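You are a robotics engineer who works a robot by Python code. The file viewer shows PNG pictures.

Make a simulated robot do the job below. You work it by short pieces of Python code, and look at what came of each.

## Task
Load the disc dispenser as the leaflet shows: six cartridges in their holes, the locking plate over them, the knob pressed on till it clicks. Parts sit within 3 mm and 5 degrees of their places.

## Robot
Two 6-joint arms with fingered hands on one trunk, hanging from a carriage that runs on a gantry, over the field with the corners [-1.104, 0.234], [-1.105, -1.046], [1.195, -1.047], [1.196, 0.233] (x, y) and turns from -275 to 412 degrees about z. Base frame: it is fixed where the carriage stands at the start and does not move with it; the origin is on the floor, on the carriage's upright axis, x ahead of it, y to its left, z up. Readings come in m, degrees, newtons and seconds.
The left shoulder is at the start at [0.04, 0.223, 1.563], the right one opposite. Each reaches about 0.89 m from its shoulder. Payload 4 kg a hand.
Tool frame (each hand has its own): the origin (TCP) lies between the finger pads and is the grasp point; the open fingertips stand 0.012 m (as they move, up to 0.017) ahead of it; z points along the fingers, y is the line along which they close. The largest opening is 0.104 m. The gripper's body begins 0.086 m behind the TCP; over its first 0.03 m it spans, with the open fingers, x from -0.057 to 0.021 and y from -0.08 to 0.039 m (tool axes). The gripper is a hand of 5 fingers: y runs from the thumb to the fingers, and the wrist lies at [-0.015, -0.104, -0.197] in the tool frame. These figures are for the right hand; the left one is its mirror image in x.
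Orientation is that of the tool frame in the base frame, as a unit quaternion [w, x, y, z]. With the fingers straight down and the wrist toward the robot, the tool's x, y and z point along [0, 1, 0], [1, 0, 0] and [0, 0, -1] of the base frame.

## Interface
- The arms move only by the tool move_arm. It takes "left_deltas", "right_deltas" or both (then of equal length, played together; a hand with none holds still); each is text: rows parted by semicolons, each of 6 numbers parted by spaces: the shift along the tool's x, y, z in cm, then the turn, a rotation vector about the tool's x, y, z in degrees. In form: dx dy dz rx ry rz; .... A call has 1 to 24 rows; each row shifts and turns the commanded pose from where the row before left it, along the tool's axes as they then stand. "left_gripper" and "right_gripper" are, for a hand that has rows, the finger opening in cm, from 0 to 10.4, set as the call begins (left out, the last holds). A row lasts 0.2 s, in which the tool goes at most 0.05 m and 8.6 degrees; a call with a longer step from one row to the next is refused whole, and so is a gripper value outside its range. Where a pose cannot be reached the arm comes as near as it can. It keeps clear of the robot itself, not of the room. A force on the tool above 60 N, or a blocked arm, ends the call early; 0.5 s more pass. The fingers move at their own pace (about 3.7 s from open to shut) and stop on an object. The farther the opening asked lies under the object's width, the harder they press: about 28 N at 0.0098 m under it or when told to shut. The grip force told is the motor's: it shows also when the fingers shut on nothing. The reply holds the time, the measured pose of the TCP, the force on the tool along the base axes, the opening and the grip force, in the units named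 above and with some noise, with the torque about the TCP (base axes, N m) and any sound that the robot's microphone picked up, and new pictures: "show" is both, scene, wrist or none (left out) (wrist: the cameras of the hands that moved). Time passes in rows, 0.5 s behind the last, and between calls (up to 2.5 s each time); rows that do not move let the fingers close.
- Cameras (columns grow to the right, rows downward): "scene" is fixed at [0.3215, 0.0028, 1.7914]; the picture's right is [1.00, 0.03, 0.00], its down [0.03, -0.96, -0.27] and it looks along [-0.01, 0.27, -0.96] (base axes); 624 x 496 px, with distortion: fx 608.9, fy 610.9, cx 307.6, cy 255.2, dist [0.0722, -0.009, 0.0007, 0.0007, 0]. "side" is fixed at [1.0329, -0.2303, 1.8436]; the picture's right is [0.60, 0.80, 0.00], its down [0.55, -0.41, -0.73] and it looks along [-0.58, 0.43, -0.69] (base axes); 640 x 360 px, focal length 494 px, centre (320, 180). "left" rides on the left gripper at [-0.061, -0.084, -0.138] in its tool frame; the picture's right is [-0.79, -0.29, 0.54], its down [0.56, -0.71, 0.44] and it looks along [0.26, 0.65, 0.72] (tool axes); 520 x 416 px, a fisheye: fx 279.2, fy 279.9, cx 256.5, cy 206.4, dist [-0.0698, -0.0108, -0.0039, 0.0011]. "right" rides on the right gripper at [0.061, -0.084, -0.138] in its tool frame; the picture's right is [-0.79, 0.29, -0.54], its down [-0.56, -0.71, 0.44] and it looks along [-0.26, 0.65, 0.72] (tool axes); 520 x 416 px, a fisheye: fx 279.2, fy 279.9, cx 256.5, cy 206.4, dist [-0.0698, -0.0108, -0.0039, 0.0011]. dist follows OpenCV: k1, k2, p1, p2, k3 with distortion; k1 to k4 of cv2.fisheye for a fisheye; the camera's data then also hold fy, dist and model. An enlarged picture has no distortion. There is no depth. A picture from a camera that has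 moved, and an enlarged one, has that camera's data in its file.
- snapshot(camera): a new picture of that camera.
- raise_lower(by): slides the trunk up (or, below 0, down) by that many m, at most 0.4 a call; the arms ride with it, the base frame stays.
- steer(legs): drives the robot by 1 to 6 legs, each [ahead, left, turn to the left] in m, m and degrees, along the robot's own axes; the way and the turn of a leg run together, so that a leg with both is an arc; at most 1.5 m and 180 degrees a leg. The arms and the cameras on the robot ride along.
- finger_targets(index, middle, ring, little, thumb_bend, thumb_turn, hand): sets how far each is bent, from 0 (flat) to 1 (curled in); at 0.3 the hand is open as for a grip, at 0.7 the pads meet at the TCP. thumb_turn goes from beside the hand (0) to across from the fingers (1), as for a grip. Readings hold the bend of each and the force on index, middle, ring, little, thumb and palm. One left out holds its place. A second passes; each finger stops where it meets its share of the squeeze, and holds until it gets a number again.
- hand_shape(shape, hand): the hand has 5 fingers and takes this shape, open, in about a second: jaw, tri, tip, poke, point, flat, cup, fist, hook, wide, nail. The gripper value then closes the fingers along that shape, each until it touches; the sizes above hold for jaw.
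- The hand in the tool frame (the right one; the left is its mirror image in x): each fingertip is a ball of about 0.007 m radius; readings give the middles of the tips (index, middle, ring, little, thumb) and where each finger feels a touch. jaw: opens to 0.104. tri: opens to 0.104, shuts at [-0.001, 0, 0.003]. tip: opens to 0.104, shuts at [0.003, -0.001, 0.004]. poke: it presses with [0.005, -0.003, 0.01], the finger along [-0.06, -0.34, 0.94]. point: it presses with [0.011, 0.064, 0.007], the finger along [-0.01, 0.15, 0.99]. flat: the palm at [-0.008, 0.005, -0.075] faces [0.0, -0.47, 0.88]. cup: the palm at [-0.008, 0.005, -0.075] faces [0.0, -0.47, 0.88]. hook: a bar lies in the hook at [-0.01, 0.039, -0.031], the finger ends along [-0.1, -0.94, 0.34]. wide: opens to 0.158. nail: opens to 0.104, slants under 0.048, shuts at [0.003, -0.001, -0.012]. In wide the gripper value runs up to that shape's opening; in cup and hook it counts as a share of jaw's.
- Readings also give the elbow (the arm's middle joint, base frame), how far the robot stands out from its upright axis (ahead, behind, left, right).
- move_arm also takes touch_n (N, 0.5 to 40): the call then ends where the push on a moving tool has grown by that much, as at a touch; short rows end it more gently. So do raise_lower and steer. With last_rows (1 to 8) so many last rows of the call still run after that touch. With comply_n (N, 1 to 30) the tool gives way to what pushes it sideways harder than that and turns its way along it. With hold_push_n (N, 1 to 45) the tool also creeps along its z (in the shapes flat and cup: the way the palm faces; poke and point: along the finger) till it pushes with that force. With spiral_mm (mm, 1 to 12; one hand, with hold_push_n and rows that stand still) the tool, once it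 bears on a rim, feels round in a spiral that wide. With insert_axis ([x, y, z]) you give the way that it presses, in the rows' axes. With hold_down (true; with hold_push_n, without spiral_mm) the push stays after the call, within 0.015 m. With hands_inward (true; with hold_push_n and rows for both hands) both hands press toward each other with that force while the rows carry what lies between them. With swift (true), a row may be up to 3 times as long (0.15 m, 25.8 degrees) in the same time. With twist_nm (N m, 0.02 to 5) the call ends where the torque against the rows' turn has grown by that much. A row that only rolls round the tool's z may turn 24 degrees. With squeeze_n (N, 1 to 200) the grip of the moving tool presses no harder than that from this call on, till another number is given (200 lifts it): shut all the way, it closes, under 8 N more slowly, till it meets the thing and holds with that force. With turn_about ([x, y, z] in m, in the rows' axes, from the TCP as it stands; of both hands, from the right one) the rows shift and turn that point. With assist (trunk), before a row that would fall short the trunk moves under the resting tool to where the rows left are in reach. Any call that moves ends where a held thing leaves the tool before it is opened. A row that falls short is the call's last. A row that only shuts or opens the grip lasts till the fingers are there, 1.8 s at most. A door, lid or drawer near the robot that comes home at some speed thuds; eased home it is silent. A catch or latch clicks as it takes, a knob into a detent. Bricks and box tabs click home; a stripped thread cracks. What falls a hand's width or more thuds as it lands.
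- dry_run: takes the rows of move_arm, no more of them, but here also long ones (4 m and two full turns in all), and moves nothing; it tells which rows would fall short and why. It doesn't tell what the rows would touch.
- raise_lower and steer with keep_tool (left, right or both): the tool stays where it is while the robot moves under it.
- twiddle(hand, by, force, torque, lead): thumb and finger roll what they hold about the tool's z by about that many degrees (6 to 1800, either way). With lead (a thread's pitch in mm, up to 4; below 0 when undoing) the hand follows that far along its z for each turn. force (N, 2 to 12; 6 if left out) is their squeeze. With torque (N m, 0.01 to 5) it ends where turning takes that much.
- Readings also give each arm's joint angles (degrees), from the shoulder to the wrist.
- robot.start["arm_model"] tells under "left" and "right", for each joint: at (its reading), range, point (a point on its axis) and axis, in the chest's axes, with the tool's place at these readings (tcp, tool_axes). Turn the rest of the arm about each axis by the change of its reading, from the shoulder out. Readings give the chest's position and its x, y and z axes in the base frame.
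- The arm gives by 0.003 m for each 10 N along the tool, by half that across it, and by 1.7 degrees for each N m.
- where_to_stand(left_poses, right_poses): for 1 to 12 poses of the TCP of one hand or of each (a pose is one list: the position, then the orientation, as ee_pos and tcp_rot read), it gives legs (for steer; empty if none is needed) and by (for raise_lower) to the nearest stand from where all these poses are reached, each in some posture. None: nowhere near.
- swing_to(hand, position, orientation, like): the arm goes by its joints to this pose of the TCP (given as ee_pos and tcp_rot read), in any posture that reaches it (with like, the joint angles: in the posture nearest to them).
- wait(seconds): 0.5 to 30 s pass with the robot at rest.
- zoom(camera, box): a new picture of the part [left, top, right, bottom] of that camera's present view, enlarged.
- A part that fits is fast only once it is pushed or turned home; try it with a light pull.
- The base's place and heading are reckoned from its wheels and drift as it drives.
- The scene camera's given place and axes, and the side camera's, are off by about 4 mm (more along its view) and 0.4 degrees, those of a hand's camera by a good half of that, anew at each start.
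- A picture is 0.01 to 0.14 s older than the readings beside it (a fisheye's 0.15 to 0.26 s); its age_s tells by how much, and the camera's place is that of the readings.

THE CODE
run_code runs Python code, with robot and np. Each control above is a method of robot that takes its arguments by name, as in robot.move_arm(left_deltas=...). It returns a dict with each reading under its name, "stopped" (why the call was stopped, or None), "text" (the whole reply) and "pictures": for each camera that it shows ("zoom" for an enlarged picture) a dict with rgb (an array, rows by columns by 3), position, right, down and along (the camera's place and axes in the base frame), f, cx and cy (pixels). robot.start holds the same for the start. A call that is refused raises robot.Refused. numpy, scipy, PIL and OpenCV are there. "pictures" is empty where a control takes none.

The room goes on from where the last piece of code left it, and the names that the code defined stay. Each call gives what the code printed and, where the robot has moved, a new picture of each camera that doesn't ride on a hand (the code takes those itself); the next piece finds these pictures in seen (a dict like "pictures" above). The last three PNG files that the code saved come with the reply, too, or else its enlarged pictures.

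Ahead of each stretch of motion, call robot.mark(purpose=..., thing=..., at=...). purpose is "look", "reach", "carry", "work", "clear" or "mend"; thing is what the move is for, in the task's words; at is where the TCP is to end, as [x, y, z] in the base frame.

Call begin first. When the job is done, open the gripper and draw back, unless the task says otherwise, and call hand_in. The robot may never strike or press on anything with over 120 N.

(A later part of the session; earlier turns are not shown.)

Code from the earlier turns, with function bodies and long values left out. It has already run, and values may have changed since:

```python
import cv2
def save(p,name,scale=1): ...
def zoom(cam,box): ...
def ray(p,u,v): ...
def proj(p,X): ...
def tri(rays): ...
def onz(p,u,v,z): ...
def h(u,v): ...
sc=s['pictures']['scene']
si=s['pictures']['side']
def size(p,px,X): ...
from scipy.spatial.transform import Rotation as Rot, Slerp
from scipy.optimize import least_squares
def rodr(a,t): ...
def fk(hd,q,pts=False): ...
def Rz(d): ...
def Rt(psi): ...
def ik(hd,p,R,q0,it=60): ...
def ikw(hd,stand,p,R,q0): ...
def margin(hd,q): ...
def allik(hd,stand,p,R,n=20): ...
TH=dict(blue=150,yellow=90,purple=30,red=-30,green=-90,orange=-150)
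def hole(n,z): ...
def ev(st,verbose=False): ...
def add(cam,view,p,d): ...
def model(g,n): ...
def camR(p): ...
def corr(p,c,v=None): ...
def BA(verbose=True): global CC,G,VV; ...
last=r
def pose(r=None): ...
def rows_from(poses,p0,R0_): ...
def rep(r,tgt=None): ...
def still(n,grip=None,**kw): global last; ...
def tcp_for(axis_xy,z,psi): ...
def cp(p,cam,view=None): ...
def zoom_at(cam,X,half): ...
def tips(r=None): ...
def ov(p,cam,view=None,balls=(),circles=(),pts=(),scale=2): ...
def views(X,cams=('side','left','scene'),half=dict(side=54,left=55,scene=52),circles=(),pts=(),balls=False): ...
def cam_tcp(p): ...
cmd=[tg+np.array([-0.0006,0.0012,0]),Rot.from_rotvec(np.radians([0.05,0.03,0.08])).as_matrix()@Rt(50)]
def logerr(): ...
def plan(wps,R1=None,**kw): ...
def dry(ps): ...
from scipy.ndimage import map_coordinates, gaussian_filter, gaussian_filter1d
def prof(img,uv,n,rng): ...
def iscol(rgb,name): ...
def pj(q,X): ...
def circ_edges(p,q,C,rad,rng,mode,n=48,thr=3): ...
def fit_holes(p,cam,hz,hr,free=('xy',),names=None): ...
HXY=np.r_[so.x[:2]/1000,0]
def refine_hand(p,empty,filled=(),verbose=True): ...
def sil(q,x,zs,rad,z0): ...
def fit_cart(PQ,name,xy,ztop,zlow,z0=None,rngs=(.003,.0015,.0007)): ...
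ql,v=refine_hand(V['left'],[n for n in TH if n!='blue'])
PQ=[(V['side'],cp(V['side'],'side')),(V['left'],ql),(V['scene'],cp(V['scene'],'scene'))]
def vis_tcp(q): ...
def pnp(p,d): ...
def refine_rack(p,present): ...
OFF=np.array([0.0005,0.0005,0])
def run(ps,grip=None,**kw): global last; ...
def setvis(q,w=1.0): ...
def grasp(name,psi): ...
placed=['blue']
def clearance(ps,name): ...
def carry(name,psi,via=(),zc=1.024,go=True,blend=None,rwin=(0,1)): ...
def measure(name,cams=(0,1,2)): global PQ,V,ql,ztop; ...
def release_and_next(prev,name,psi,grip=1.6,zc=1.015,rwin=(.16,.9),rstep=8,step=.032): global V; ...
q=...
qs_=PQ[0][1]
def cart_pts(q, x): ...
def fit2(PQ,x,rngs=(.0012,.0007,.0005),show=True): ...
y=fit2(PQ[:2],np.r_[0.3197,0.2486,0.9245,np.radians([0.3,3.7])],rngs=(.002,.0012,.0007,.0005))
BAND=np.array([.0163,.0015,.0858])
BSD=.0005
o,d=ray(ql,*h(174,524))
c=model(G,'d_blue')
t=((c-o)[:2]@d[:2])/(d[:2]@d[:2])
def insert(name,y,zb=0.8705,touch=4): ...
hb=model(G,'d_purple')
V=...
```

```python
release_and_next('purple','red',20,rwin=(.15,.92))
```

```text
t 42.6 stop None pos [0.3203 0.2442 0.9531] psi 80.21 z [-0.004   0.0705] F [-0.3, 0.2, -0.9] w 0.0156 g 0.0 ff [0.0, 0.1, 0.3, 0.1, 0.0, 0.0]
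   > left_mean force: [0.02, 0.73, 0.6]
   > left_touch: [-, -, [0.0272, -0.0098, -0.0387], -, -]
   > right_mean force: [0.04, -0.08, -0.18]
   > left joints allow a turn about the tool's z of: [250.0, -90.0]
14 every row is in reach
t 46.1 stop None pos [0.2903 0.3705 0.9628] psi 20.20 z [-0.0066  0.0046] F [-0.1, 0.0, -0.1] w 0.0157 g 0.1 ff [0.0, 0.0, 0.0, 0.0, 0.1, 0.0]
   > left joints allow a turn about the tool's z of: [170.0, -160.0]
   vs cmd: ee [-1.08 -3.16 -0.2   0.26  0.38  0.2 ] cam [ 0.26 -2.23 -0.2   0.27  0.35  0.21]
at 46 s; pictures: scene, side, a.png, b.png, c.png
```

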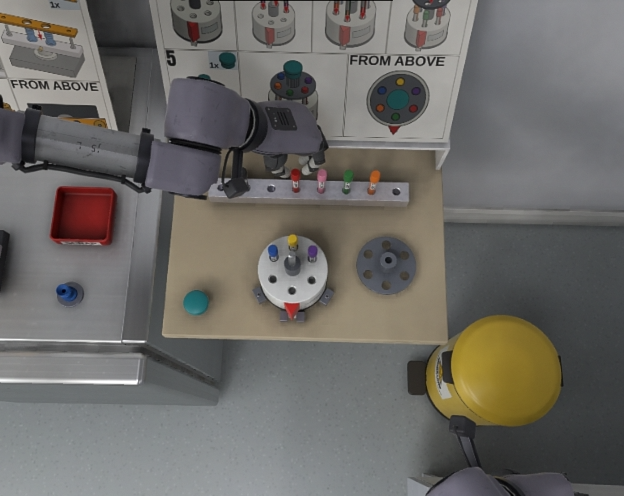

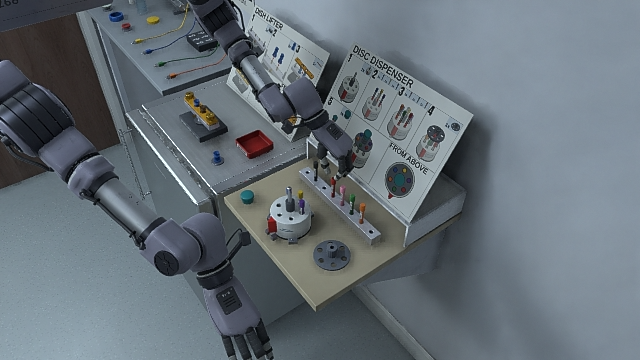

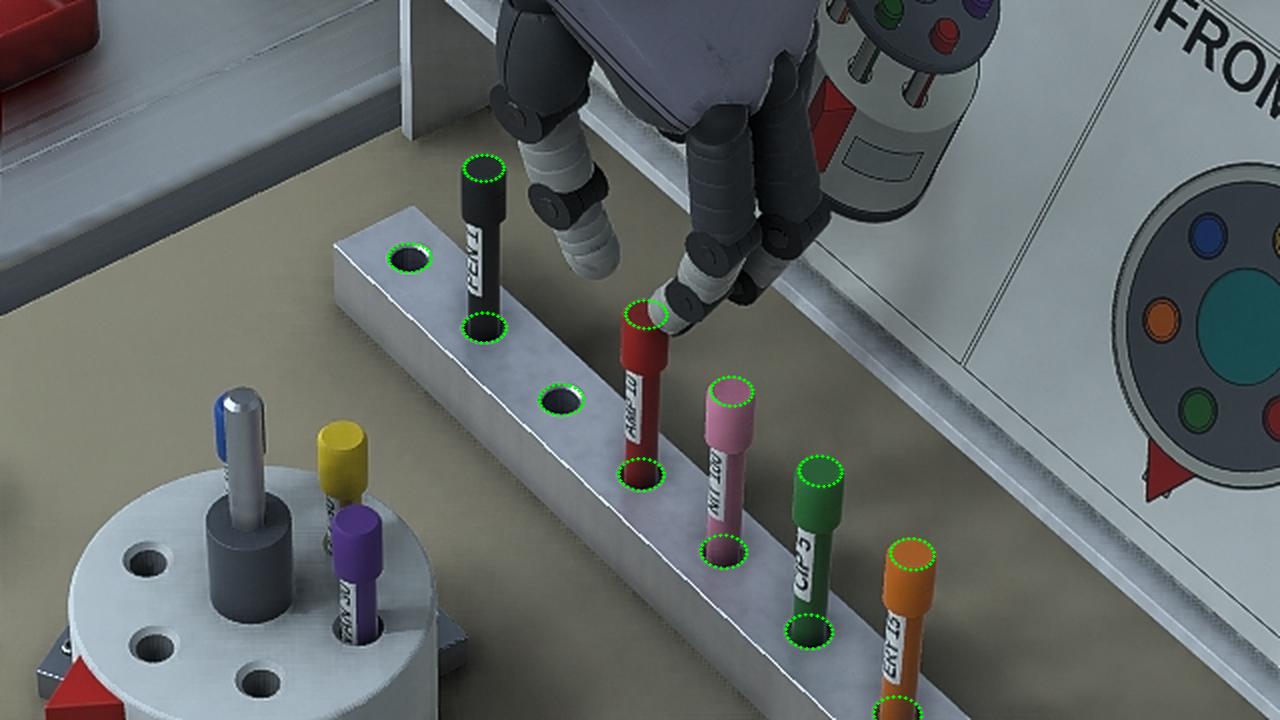

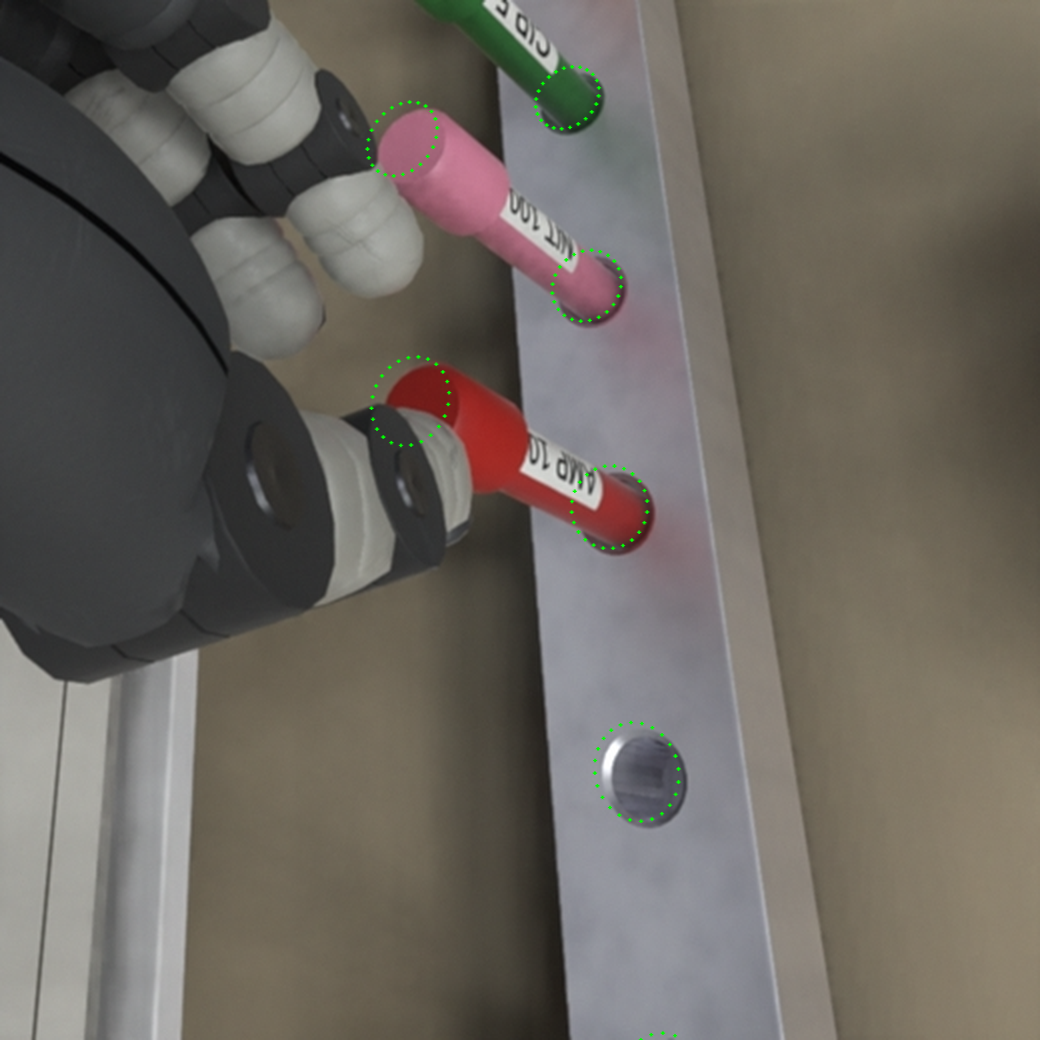

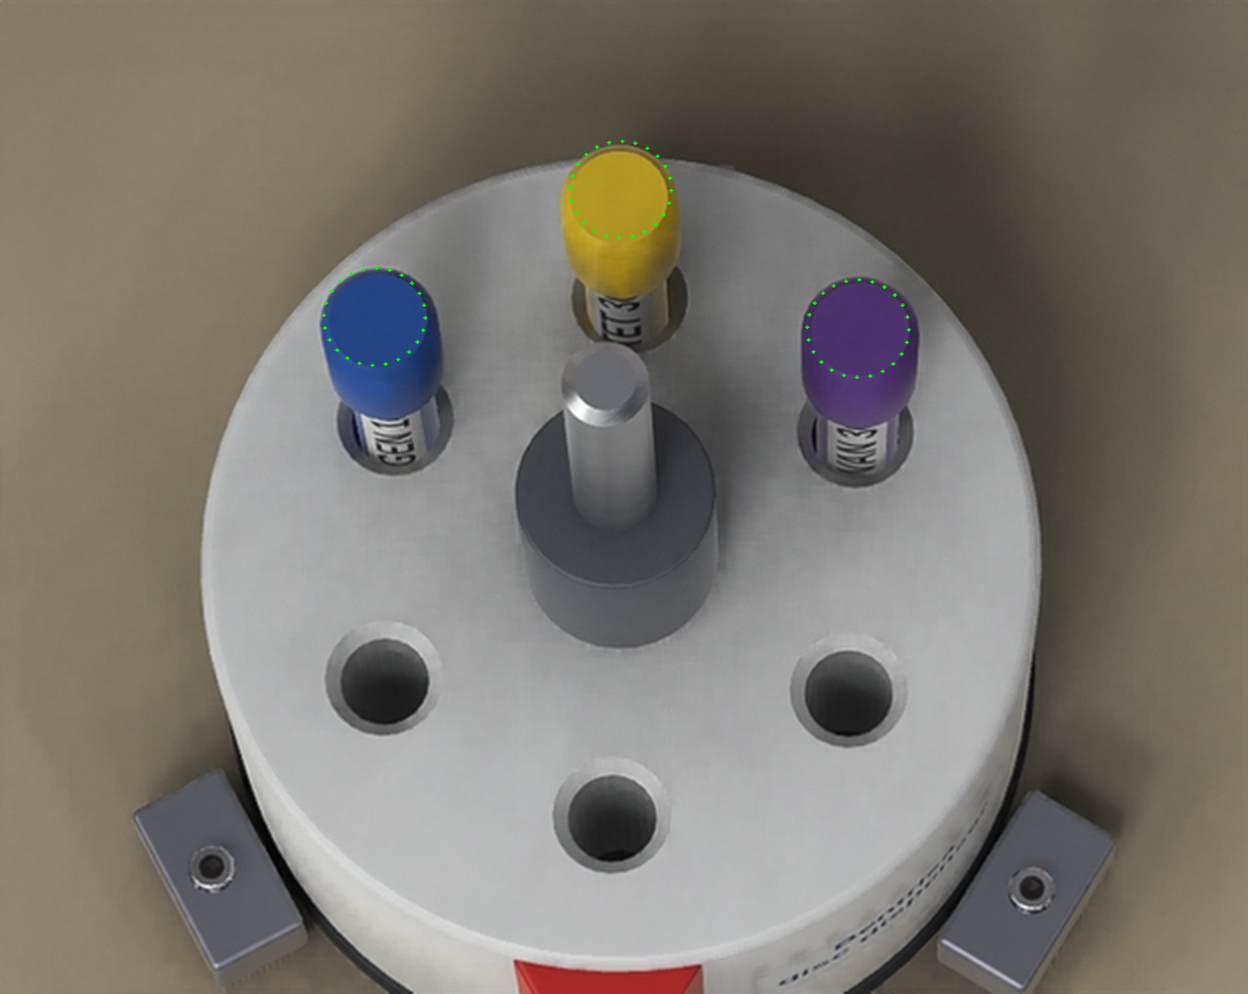

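```python
q=pnp(V['left'],dict(red=(422,408),pink=(412,145),h_red=(615,512),h_pink=(591,290),h_green=(571,102),h_yellow=(644,778)))
setvis(q)
def measure(name,cams=(0,1,2)):
    global V,ql,PQ
    hb=model(G,'d_'+name);X=np.r_[hb[:2],0.955];V={}
    V['side']=zoom_at('side',X,60);V['scene']=zoom_at('scene',X,52);V['left']=zoom_at('left',np.r_[(hb[:2]+[G['Dx'],G['Dy']])/2,0.945],75)
    ql,v=refine_hand(V['left'],[n for n in TH if n!=name and n not in placed])
    pv,Rv=vis_tcp(ql);print('vis-cmd',(pv-cmd[0])*1000,'vis-ee',(pv-pose()[0])*1000)
    PQ=[(V['side'],cp(V['side'],'side')),(V['left'],ql),(V['scene'],cp(V['scene'],'scene'))]
    ztop=cmd[0][2]+0.003
    x=fit_cart([PQ[i] for i in cams],name,pv+Rv@OFF,ztop,ztop-.068,z0=ztop-.086)
    y=fit2([PQ[i] for i in cams],np.r_[x[:2],ztop-.086,x[2:]],rngs=(.002,.0012,.0007,.0005))
    print('tip off mm',(y[:2]-hb[:2])*1000);return y
if grasp('red',13) and last['left_grip_force']>4 and last['left_width']>0.001:
    if carry('red',13,zc=1.066,blend=[.06,.022]): y=measure('red')
```

```text
pnp [-2.4722 -1.0283  0.1372 -0.038   4.9721 -0.7785] res 1.120930764278351
vis-cmd [ 0.0536 -0.2617  1.0859] [0.0019 0.4081 0.1241] vis-ee [1.1306 2.8948 1.2859]
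t 47.2 stop None pos [0.2906 0.3717 0.9378] psi 13.23 z [0.0009 0.0044] F [0.0, -0.4, 0.3] w 0.0157 g 0.1 ff [0.1, 0.0, 0.1, 0.0, 0.0, 0.0]
   > left joints allow a turn about the tool's z of: [160.0, -170.0]
   vs cmd: ee [-0.7  -2.   -2.2   0.25 -0.05  0.24] cam [-0.89 -2.45 -2.3   0.36 -0.1   0.26]
t 48.5 stop None pos [0.2905 0.3716 0.9378] psi 13.23 z [0.0022 0.0059] F [-0.1, 0.0, 0.4] w 0.0063 g 8.2 ff [3.5, 4.1, 0.0, 0.0, 7.3, 0.1]
   > left_mean force: [-0.07, -0.11, 0.26]
   > left_touch: [[-0.0027, 0.0075, 0.0039], [0.0066, 0.0058, 0.0043], -, -, [0.0001, -0.0051, 0.0028]]
   > right_mean force: [-0.04, -0.07, -0.09]
   > left joints allow a turn about the tool's z of: [160.0, -170.0]
[[-0.0058, 0.0108, 0.0043], [0.0098, 0.0102, 0.0039], [0.026, -0.0074, -0.0601], [0.0418, -0.0087, -0.0659], [-0.0007, -0.0111, 0.0022]]
15 [(11, 'body'), (15, 'post'), (16, 'collar'), (19, 'purple*')] every row is in reach
t 52.0 stop None pos [0.3222 0.2159 1.0068] psi 13.23 z [0.0022 0.0059] F [0.0, -0.2, -0.9] w 0.006 g 7.9 ff [3.5, 4.0, 0.0, 0.0, 7.3, 0.0]
   > left_touch: [[-0.0028, 0.0068, 0.0036], [0.0072, 0.006, 0.0036], -, -, [-0.0003, -0.0045, 0.0035]]
   > left joints allow a turn about the tool's z of: [140.0, -130.0]
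   vs cmd: ee [ 2.73 -1.36 -2.2   0.34 -0.12  0.24] cam [ 1.44 -1.91 -2.6   0.28 -0.07  0.15]
hand cam refine [-1.9677 -0.2156 -0.5669  0.3144 -0.2156 -1.1054] 117 med 0.024313657896311576
vis-cmd [ 1.5077  0.2403 -0.5361] vis-ee [-1.22    1.5977  1.6639]
red axis at z 0.926 [0.3217 0.2186] tilt deg [ 1.0407 -0.1087] n [(36, 31), (33, 30), (34, 37)] med mm 0.118 sd mm [0.0664 0.0746]
tip [0.3215 0.2182 0.9258] tilt [1.1794 0.2516] shape [0.0163 0.0015 0.0858] n [178, 114, 164] med 0.117 sd [0.0326 0.0357 0.0697] [0.0419 0.0475]
tip off mm [1.6929 0.3324]
at 52 s; pictures: scene, side, a.png, b.png, c.png
```

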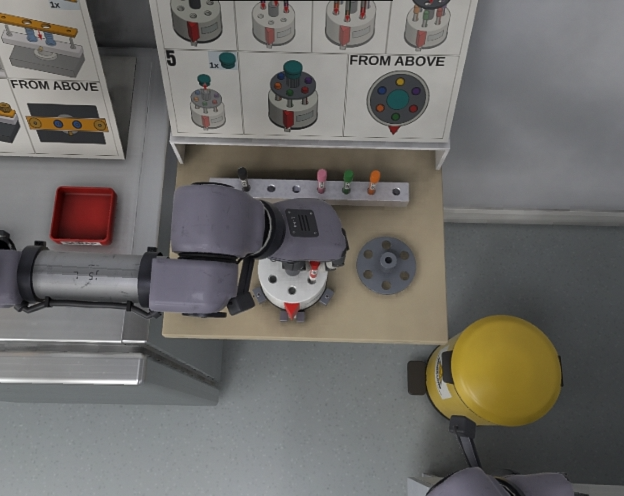

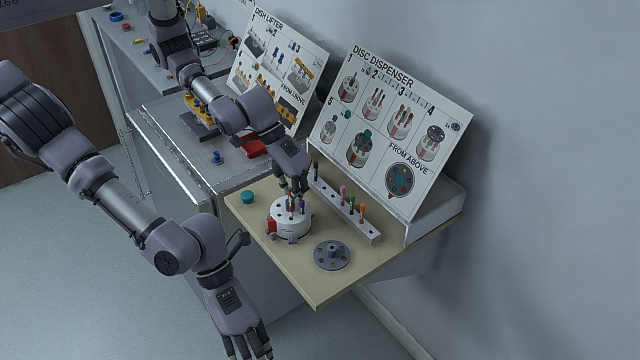

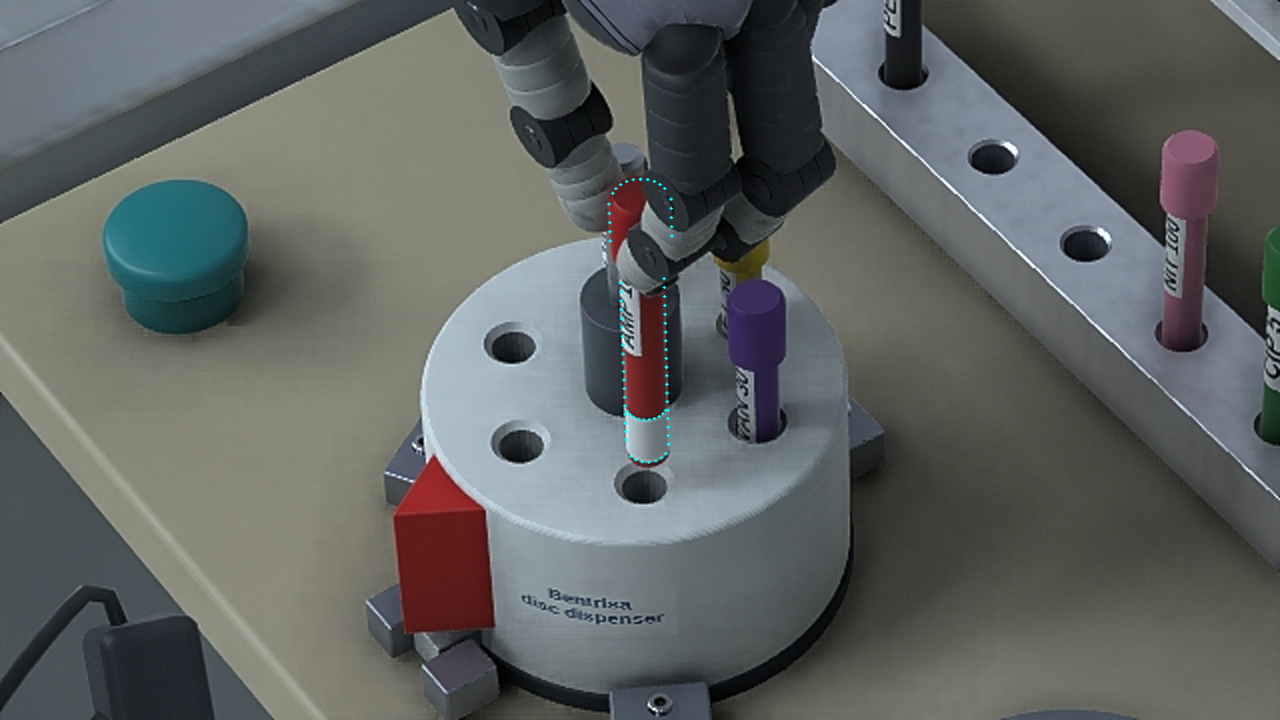

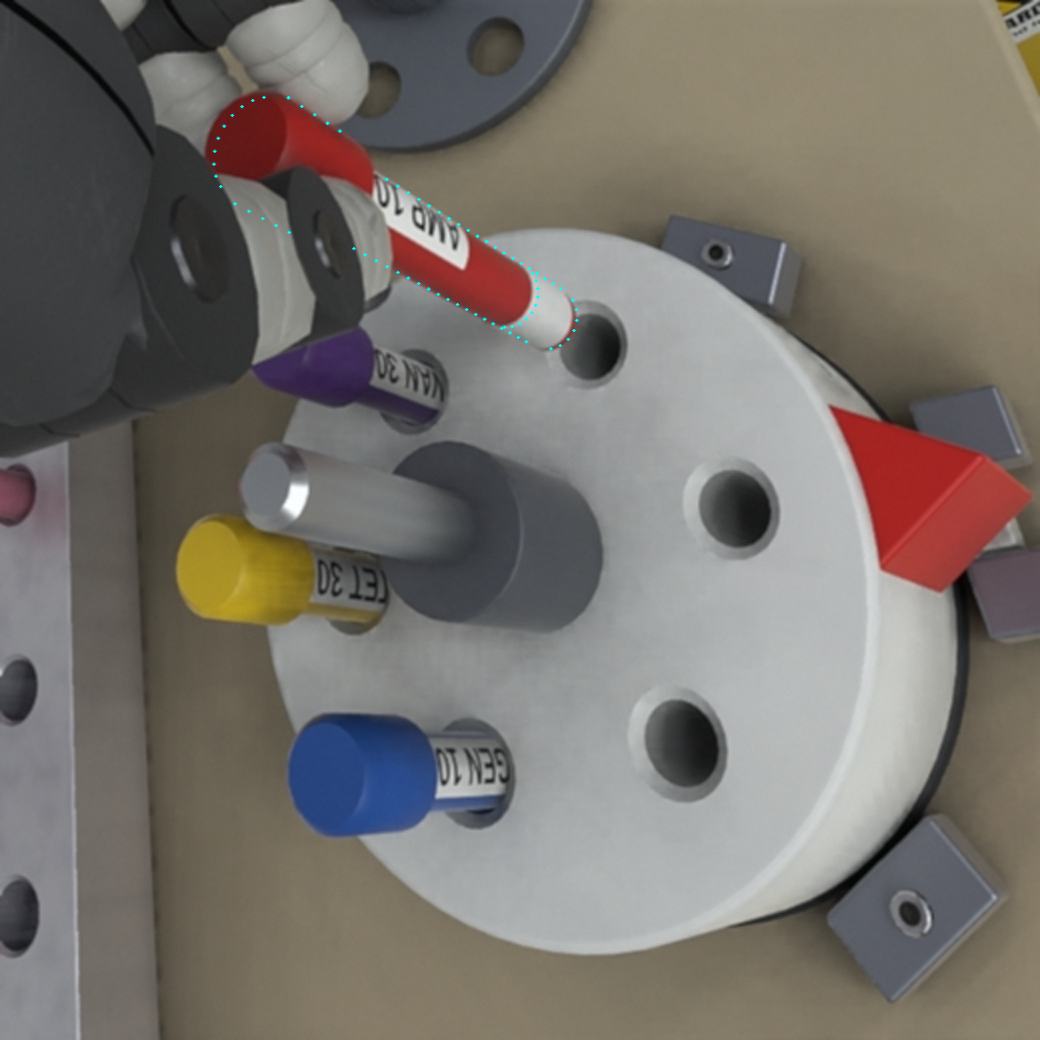

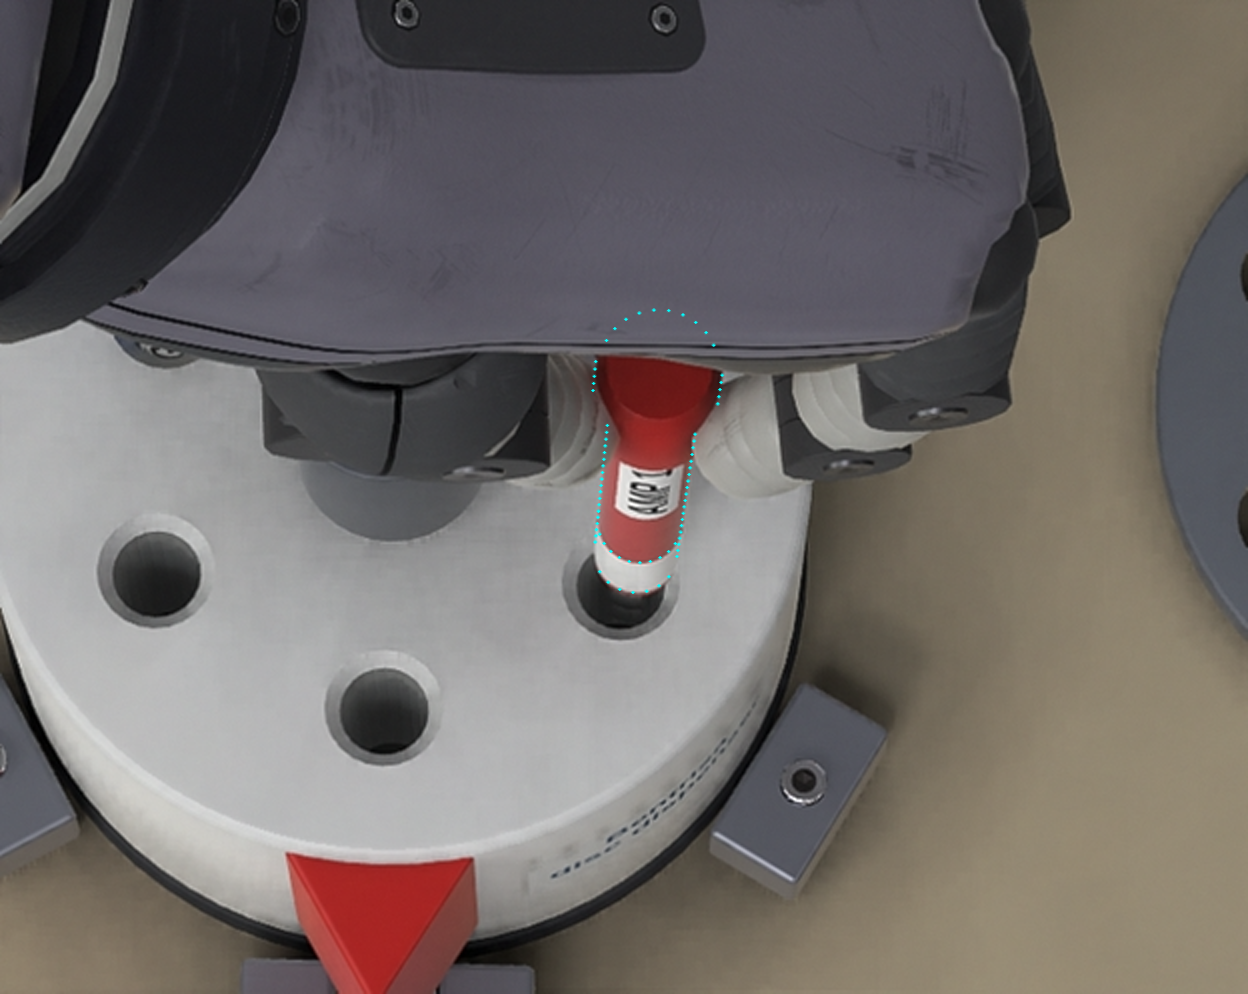

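```python
insert('red',y)
hb=model(G,'d_red')
V=views(np.r_[hb[:2],0.955],cams=('side','left'),half=dict(side=60,left=85,scene=52),circles=[(np.r_[hb[:2],.957],.006)])
ST=np.r_[last['chest position'],0]
cs,cd=cp(sc,'scene'),cp(si,'side')
LB=tri([ray(cs,449,144),ray(cd,409,224)])[0];o,d=ray(cd,475,115);LT=o+d*(LB[0]-o[0])/d[0];print(LB,LT)
nl=np.cross([1,0,0],LT-LB);nl/=np.linalg.norm(nl);print(nl)
def armpts(p,R,q0):
    q,e=ikw('left',ST,p,R,q0);pp,RR,J,A=fk('left',q,True)
    W=tri([(J[5],A[5]),(J[6],A[6])])[0]+ST[:3];F=tri([(J[4],A[4]),(J[5],A[5])])[0]+ST[:3]
    return q,W,F,J[4]+ST[:3],J[3]+ST[:3]
for n,psi in (('yellow',0),('green',-20),('green',-30),('green',-45)):
    for z in (.94,1.02,1.06):
        p=tcp_for(model(G,n),z,psi);q,W,F,E2,E=armpts(p,Rt(psi),[-10,30,0,80,-psi,-55,psi])
        hand=[p+Rt(psi)@np.array(v) for v in ([.057,-.08,-.086],[.058,-.02,-.04],[.06,-.1,-.12])]
        print(n,psi,z,np.round(q),'W',W,'F',F,'dist',[round((X-LB)@nl,3) for X in (W,F,E2,E)],[round((X-LB)@nl,3) for X in hand])
```

```text
shift mm [ -3.3125  -0.7414 -55.3781]
t 55.1 stop None pos [0.3153 0.2152 0.9504] psi 13.24 z [0.0237 0.0042] F [1.0, 0.3, -0.4] w 0.0056 g 7.8 ff [4.6, 4.0, 0.1, 0.0, 7.5, 0.1]
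   > left_touch: [[-0.0031, 0.0068, 0.0042], [0.0069, 0.0063, 0.0034], -, -, [0.0003, -0.0042, 0.0035]]
   > left joints allow a turn about the tool's z of: [180.0, -160.0]
   vs cmd: ee [-0.86 -1.32 -3.22 -0.02 -0.18  0.23] cam [-0.35  0.93 -2.44  0.06  0.    0.21]
[[-0.0058, 0.0108, 0.0043], [0.0098, 0.0102, 0.0039], [0.0267, -0.0043, -0.0648], [0.0437, -0.0066, -0.0692], [-0.0007, -0.0111, 0.0022]] [-0.01, -0.02, -0.02]
[0.5236 0.4286 0.9363] [0.5236 0.585  1.1954]
[ 0.     -0.8562  0.5166]
yellow 0 0.94 [-29.  34.   0.  92.  31. -26.   3.] W [0.1467 0.3888 1.1373] F [0.1442 0.3263 1.1354] dist [np.float64(0.138), np.float64(0.19), np.float64(0.236), np.float64(0.283)] [np.float64(0.044), np.float64(0.02), np.float64(0.059)]
yellow 0 1.02 [-40.  48.   0. 107.  21. -27.  28.] W [0.1467 0.3888 1.2173] F [0.1235 0.3334 1.1998] dist [np.float64(0.179), np.float64(0.218), np.float64(0.231), np.float64(0.266)] [np.float64(0.086), np.float64(0.061), np.float64(0.101)]
yellow 0 1.06 [-49.  60.   0. 111.   8. -23.  53.] W [0.1467 0.3888 1.2573] F [0.1071 0.3507 1.2274] dist [np.float64(0.2), np.float64(0.217), np.float64(0.226), np.float64(0.26)] [np.float64(0.106), np.float64(0.082), np.float64(0.121)]
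green -20 0.94 [ -2.  32.   0.  74.  59. -44. -42.] W [0.278  0.4238 1.1373] F [0.2938 0.3687 1.1626] dist [np.float64(0.108), np.float64(0.168), np.float64(0.224), np.float64(0.276)] [np.float64(0.024), np.float64(0.017), np.float64(0.033)]
green -20 1.02 [-10.  41.   0.  92.  56. -47. -26.] W [0.278  0.4237 1.2173] F [0.2792 0.3634 1.2337] dist [np.float64(0.149), np.float64(0.209), np.float64(0.222), np.float64(0.256)] [np.float64(0.065), np.float64(0.058), np.float64(0.074)]
green -20 1.06 [-13.  47.   0.  99.  57. -47. -18.] W [0.278  0.4237 1.2573] F [0.2725 0.3626 1.2691] dist [np.float64(0.17), np.float64(0.229), np.float64(0.221), np.float64(0.248)] [np.float64(0.086), np.float64(0.079), np.float64(0.095)]
green -30 0.94 [  1.  34.   0.  70.  67. -49. -57.] W [0.288  0.4393 1.1373] F [0.3073 0.3888 1.1689] dist [np.float64(0.095), np.float64(0.154), np.float64(0.218), np.float64(0.274)] [np.float64(0.017), np.float64(0.018), np.float64(0.023)]
green -30 1.02 [ -7.  43.   0.  89.  66. -51. -41.] W [0.288  0.4393 1.2173] F [0.2925 0.3819 1.2418] dist [np.float64(0.136), np.float64(0.198), np.float64(0.216), np.float64(0.254)] [np.float64(0.058), np.float64(0.059), np.float64(0.065)]
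green -30 1.06 [-10.  49.   0.  96.  67. -51. -34.] W [0.288  0.4393 1.2573] F [0.2858 0.3803 1.2781] dist [np.float64(0.157), np.float64(0.218), np.float64(0.216), np.float64(0.245)] [np.float64(0.079), np.float64(0.08), np.float64(0.085)]
green -45 0.94 [  7.  34.   0.  61.  73. -60. -77.] W [0.3077 0.4587 1.1373] F [0.3318 0.4141 1.1739] dist [np.float64(0.078), np.float64(0.135), np.float64(0.214), np.float64(0.276)] [np.float64(0.01), np.float64(0.022), np.float64(0.014)]
green -45 1.02 [ -1.  43.   0.  82.  75. -61. -60.] W [0.3077 0.4586 1.2173] F [0.3166 0.4061 1.25  ] dist [np.float64(0.119), np.float64(0.181), np.float64(0.211), np.float64(0.254)] [np.float64(0.051), np.float64(0.063), np.float64(0.055)]
green -45 1.06 [ -4.  48.   0.  90.  78. -61. -54.] W [0.3077 0.4587 1.2573] F [0.3103 0.4041 1.2877] dist [np.float64(0.14), np.float64(0.203), np.float64(0.212), np.float64(0.246)] [np.float64(0.072), np.float64(0.084), np.float64(0.076)]
at 55 s; pictures: scene, side, a.png, b.png
```

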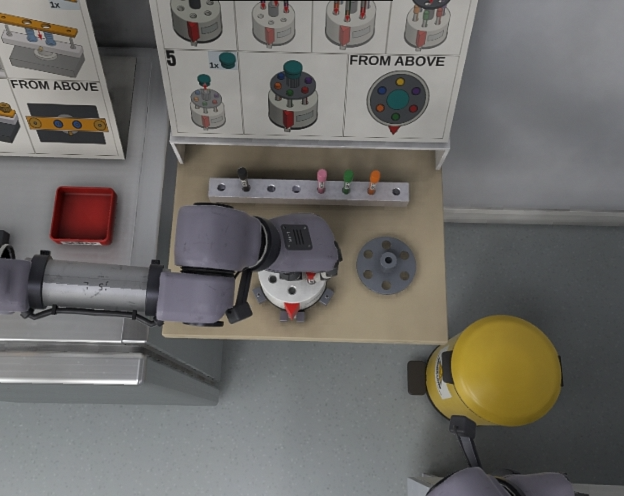

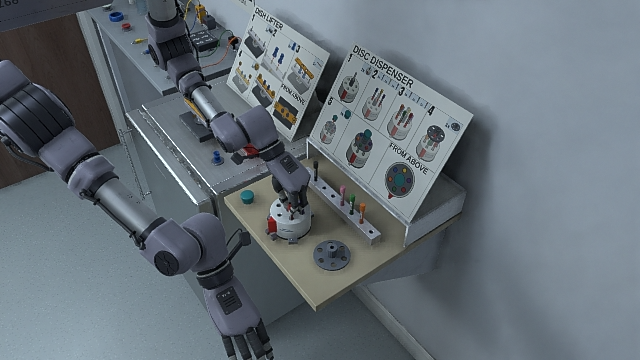

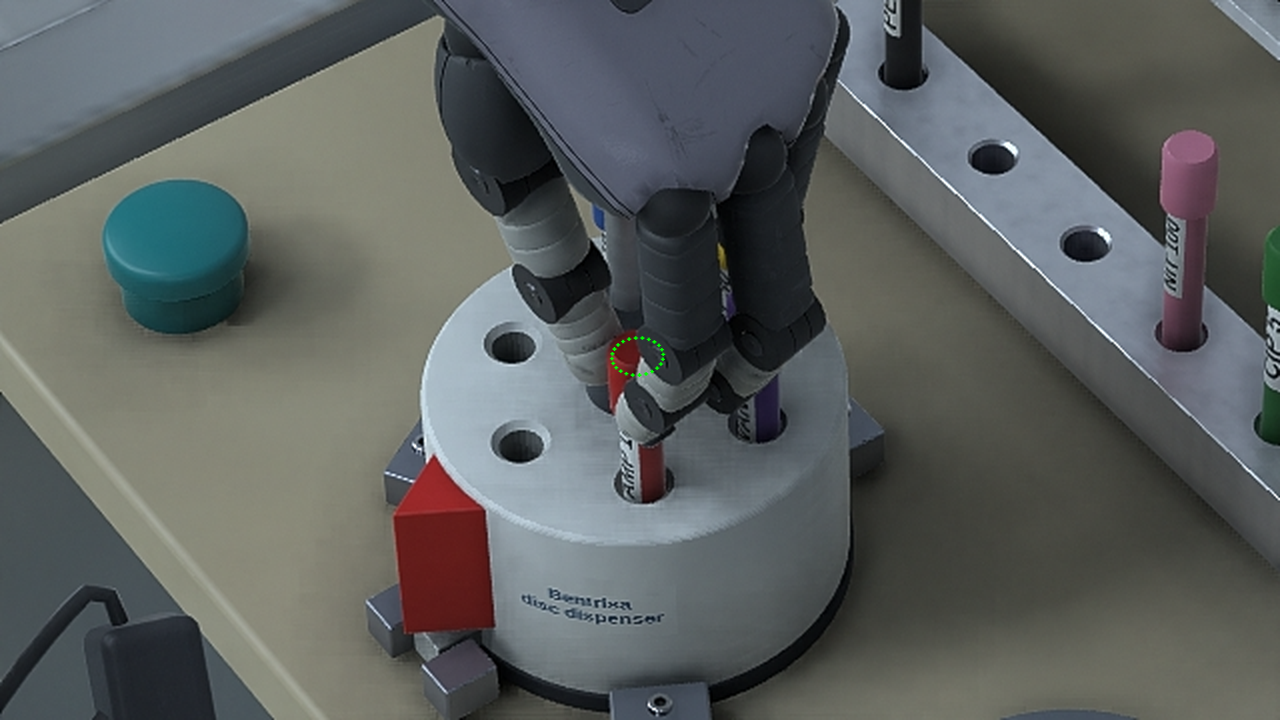

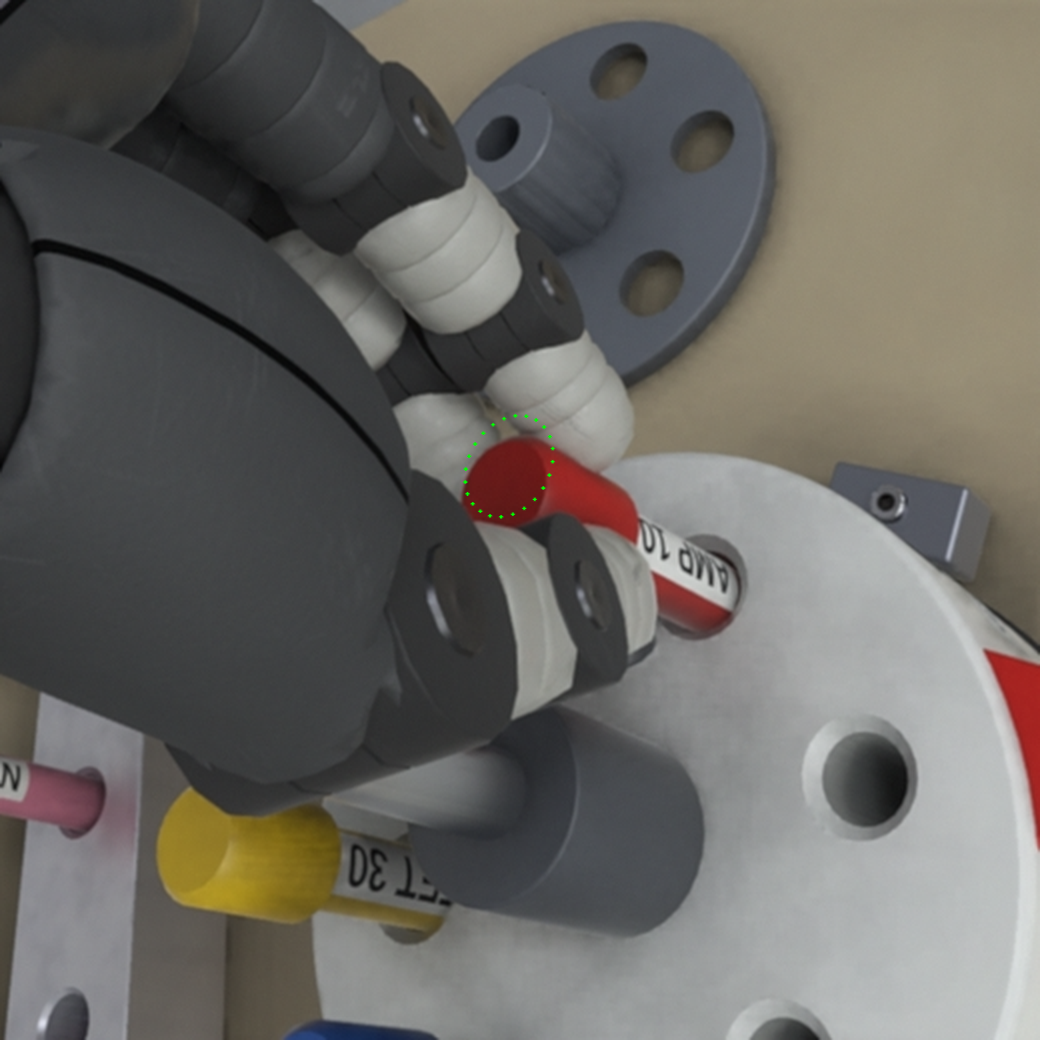

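```python
release_and_next('red','green',-46,rwin=(.2,.9),zc=1.025)
```

```text
t 56.6 stop None pos [0.3148 0.2153 0.9503] psi 13.16 z [0.0194 0.0051] F [0.4, -0.5, 0.0] w 0.0144 g 0.1 ff [0.0, 0.0, 0.1, 0.0, 0.1, 0.1]
   > left_mean force: [0.51, -0.09, 0.15]
   > right_mean force: [-0.11, 0.04, 0.11]
   > left joints allow a turn about the tool's z of: [180.0, -160.0]
15 every row is in reach
t 60.1 stop None pos [0.3717 0.373  0.9614] psi -45.95 z [0.0019 0.0008] F [-0.4, 0.4, 0.0] w 0.0144 g 0.1 ff [0.0, 0.0, 0.0, 0.1, 0.0, 0.0]
   > left joints allow a turn about the tool's z of: [40.0, -210.0]
   vs cmd: ee [ 0.73 -1.27 -1.6   0.04 -0.11  0.05] cam [-0.19 -0.68 -1.1   0.1  -0.11  0.08]
at 60 s; pictures: scene, side, a.png, b.png, c.png
```

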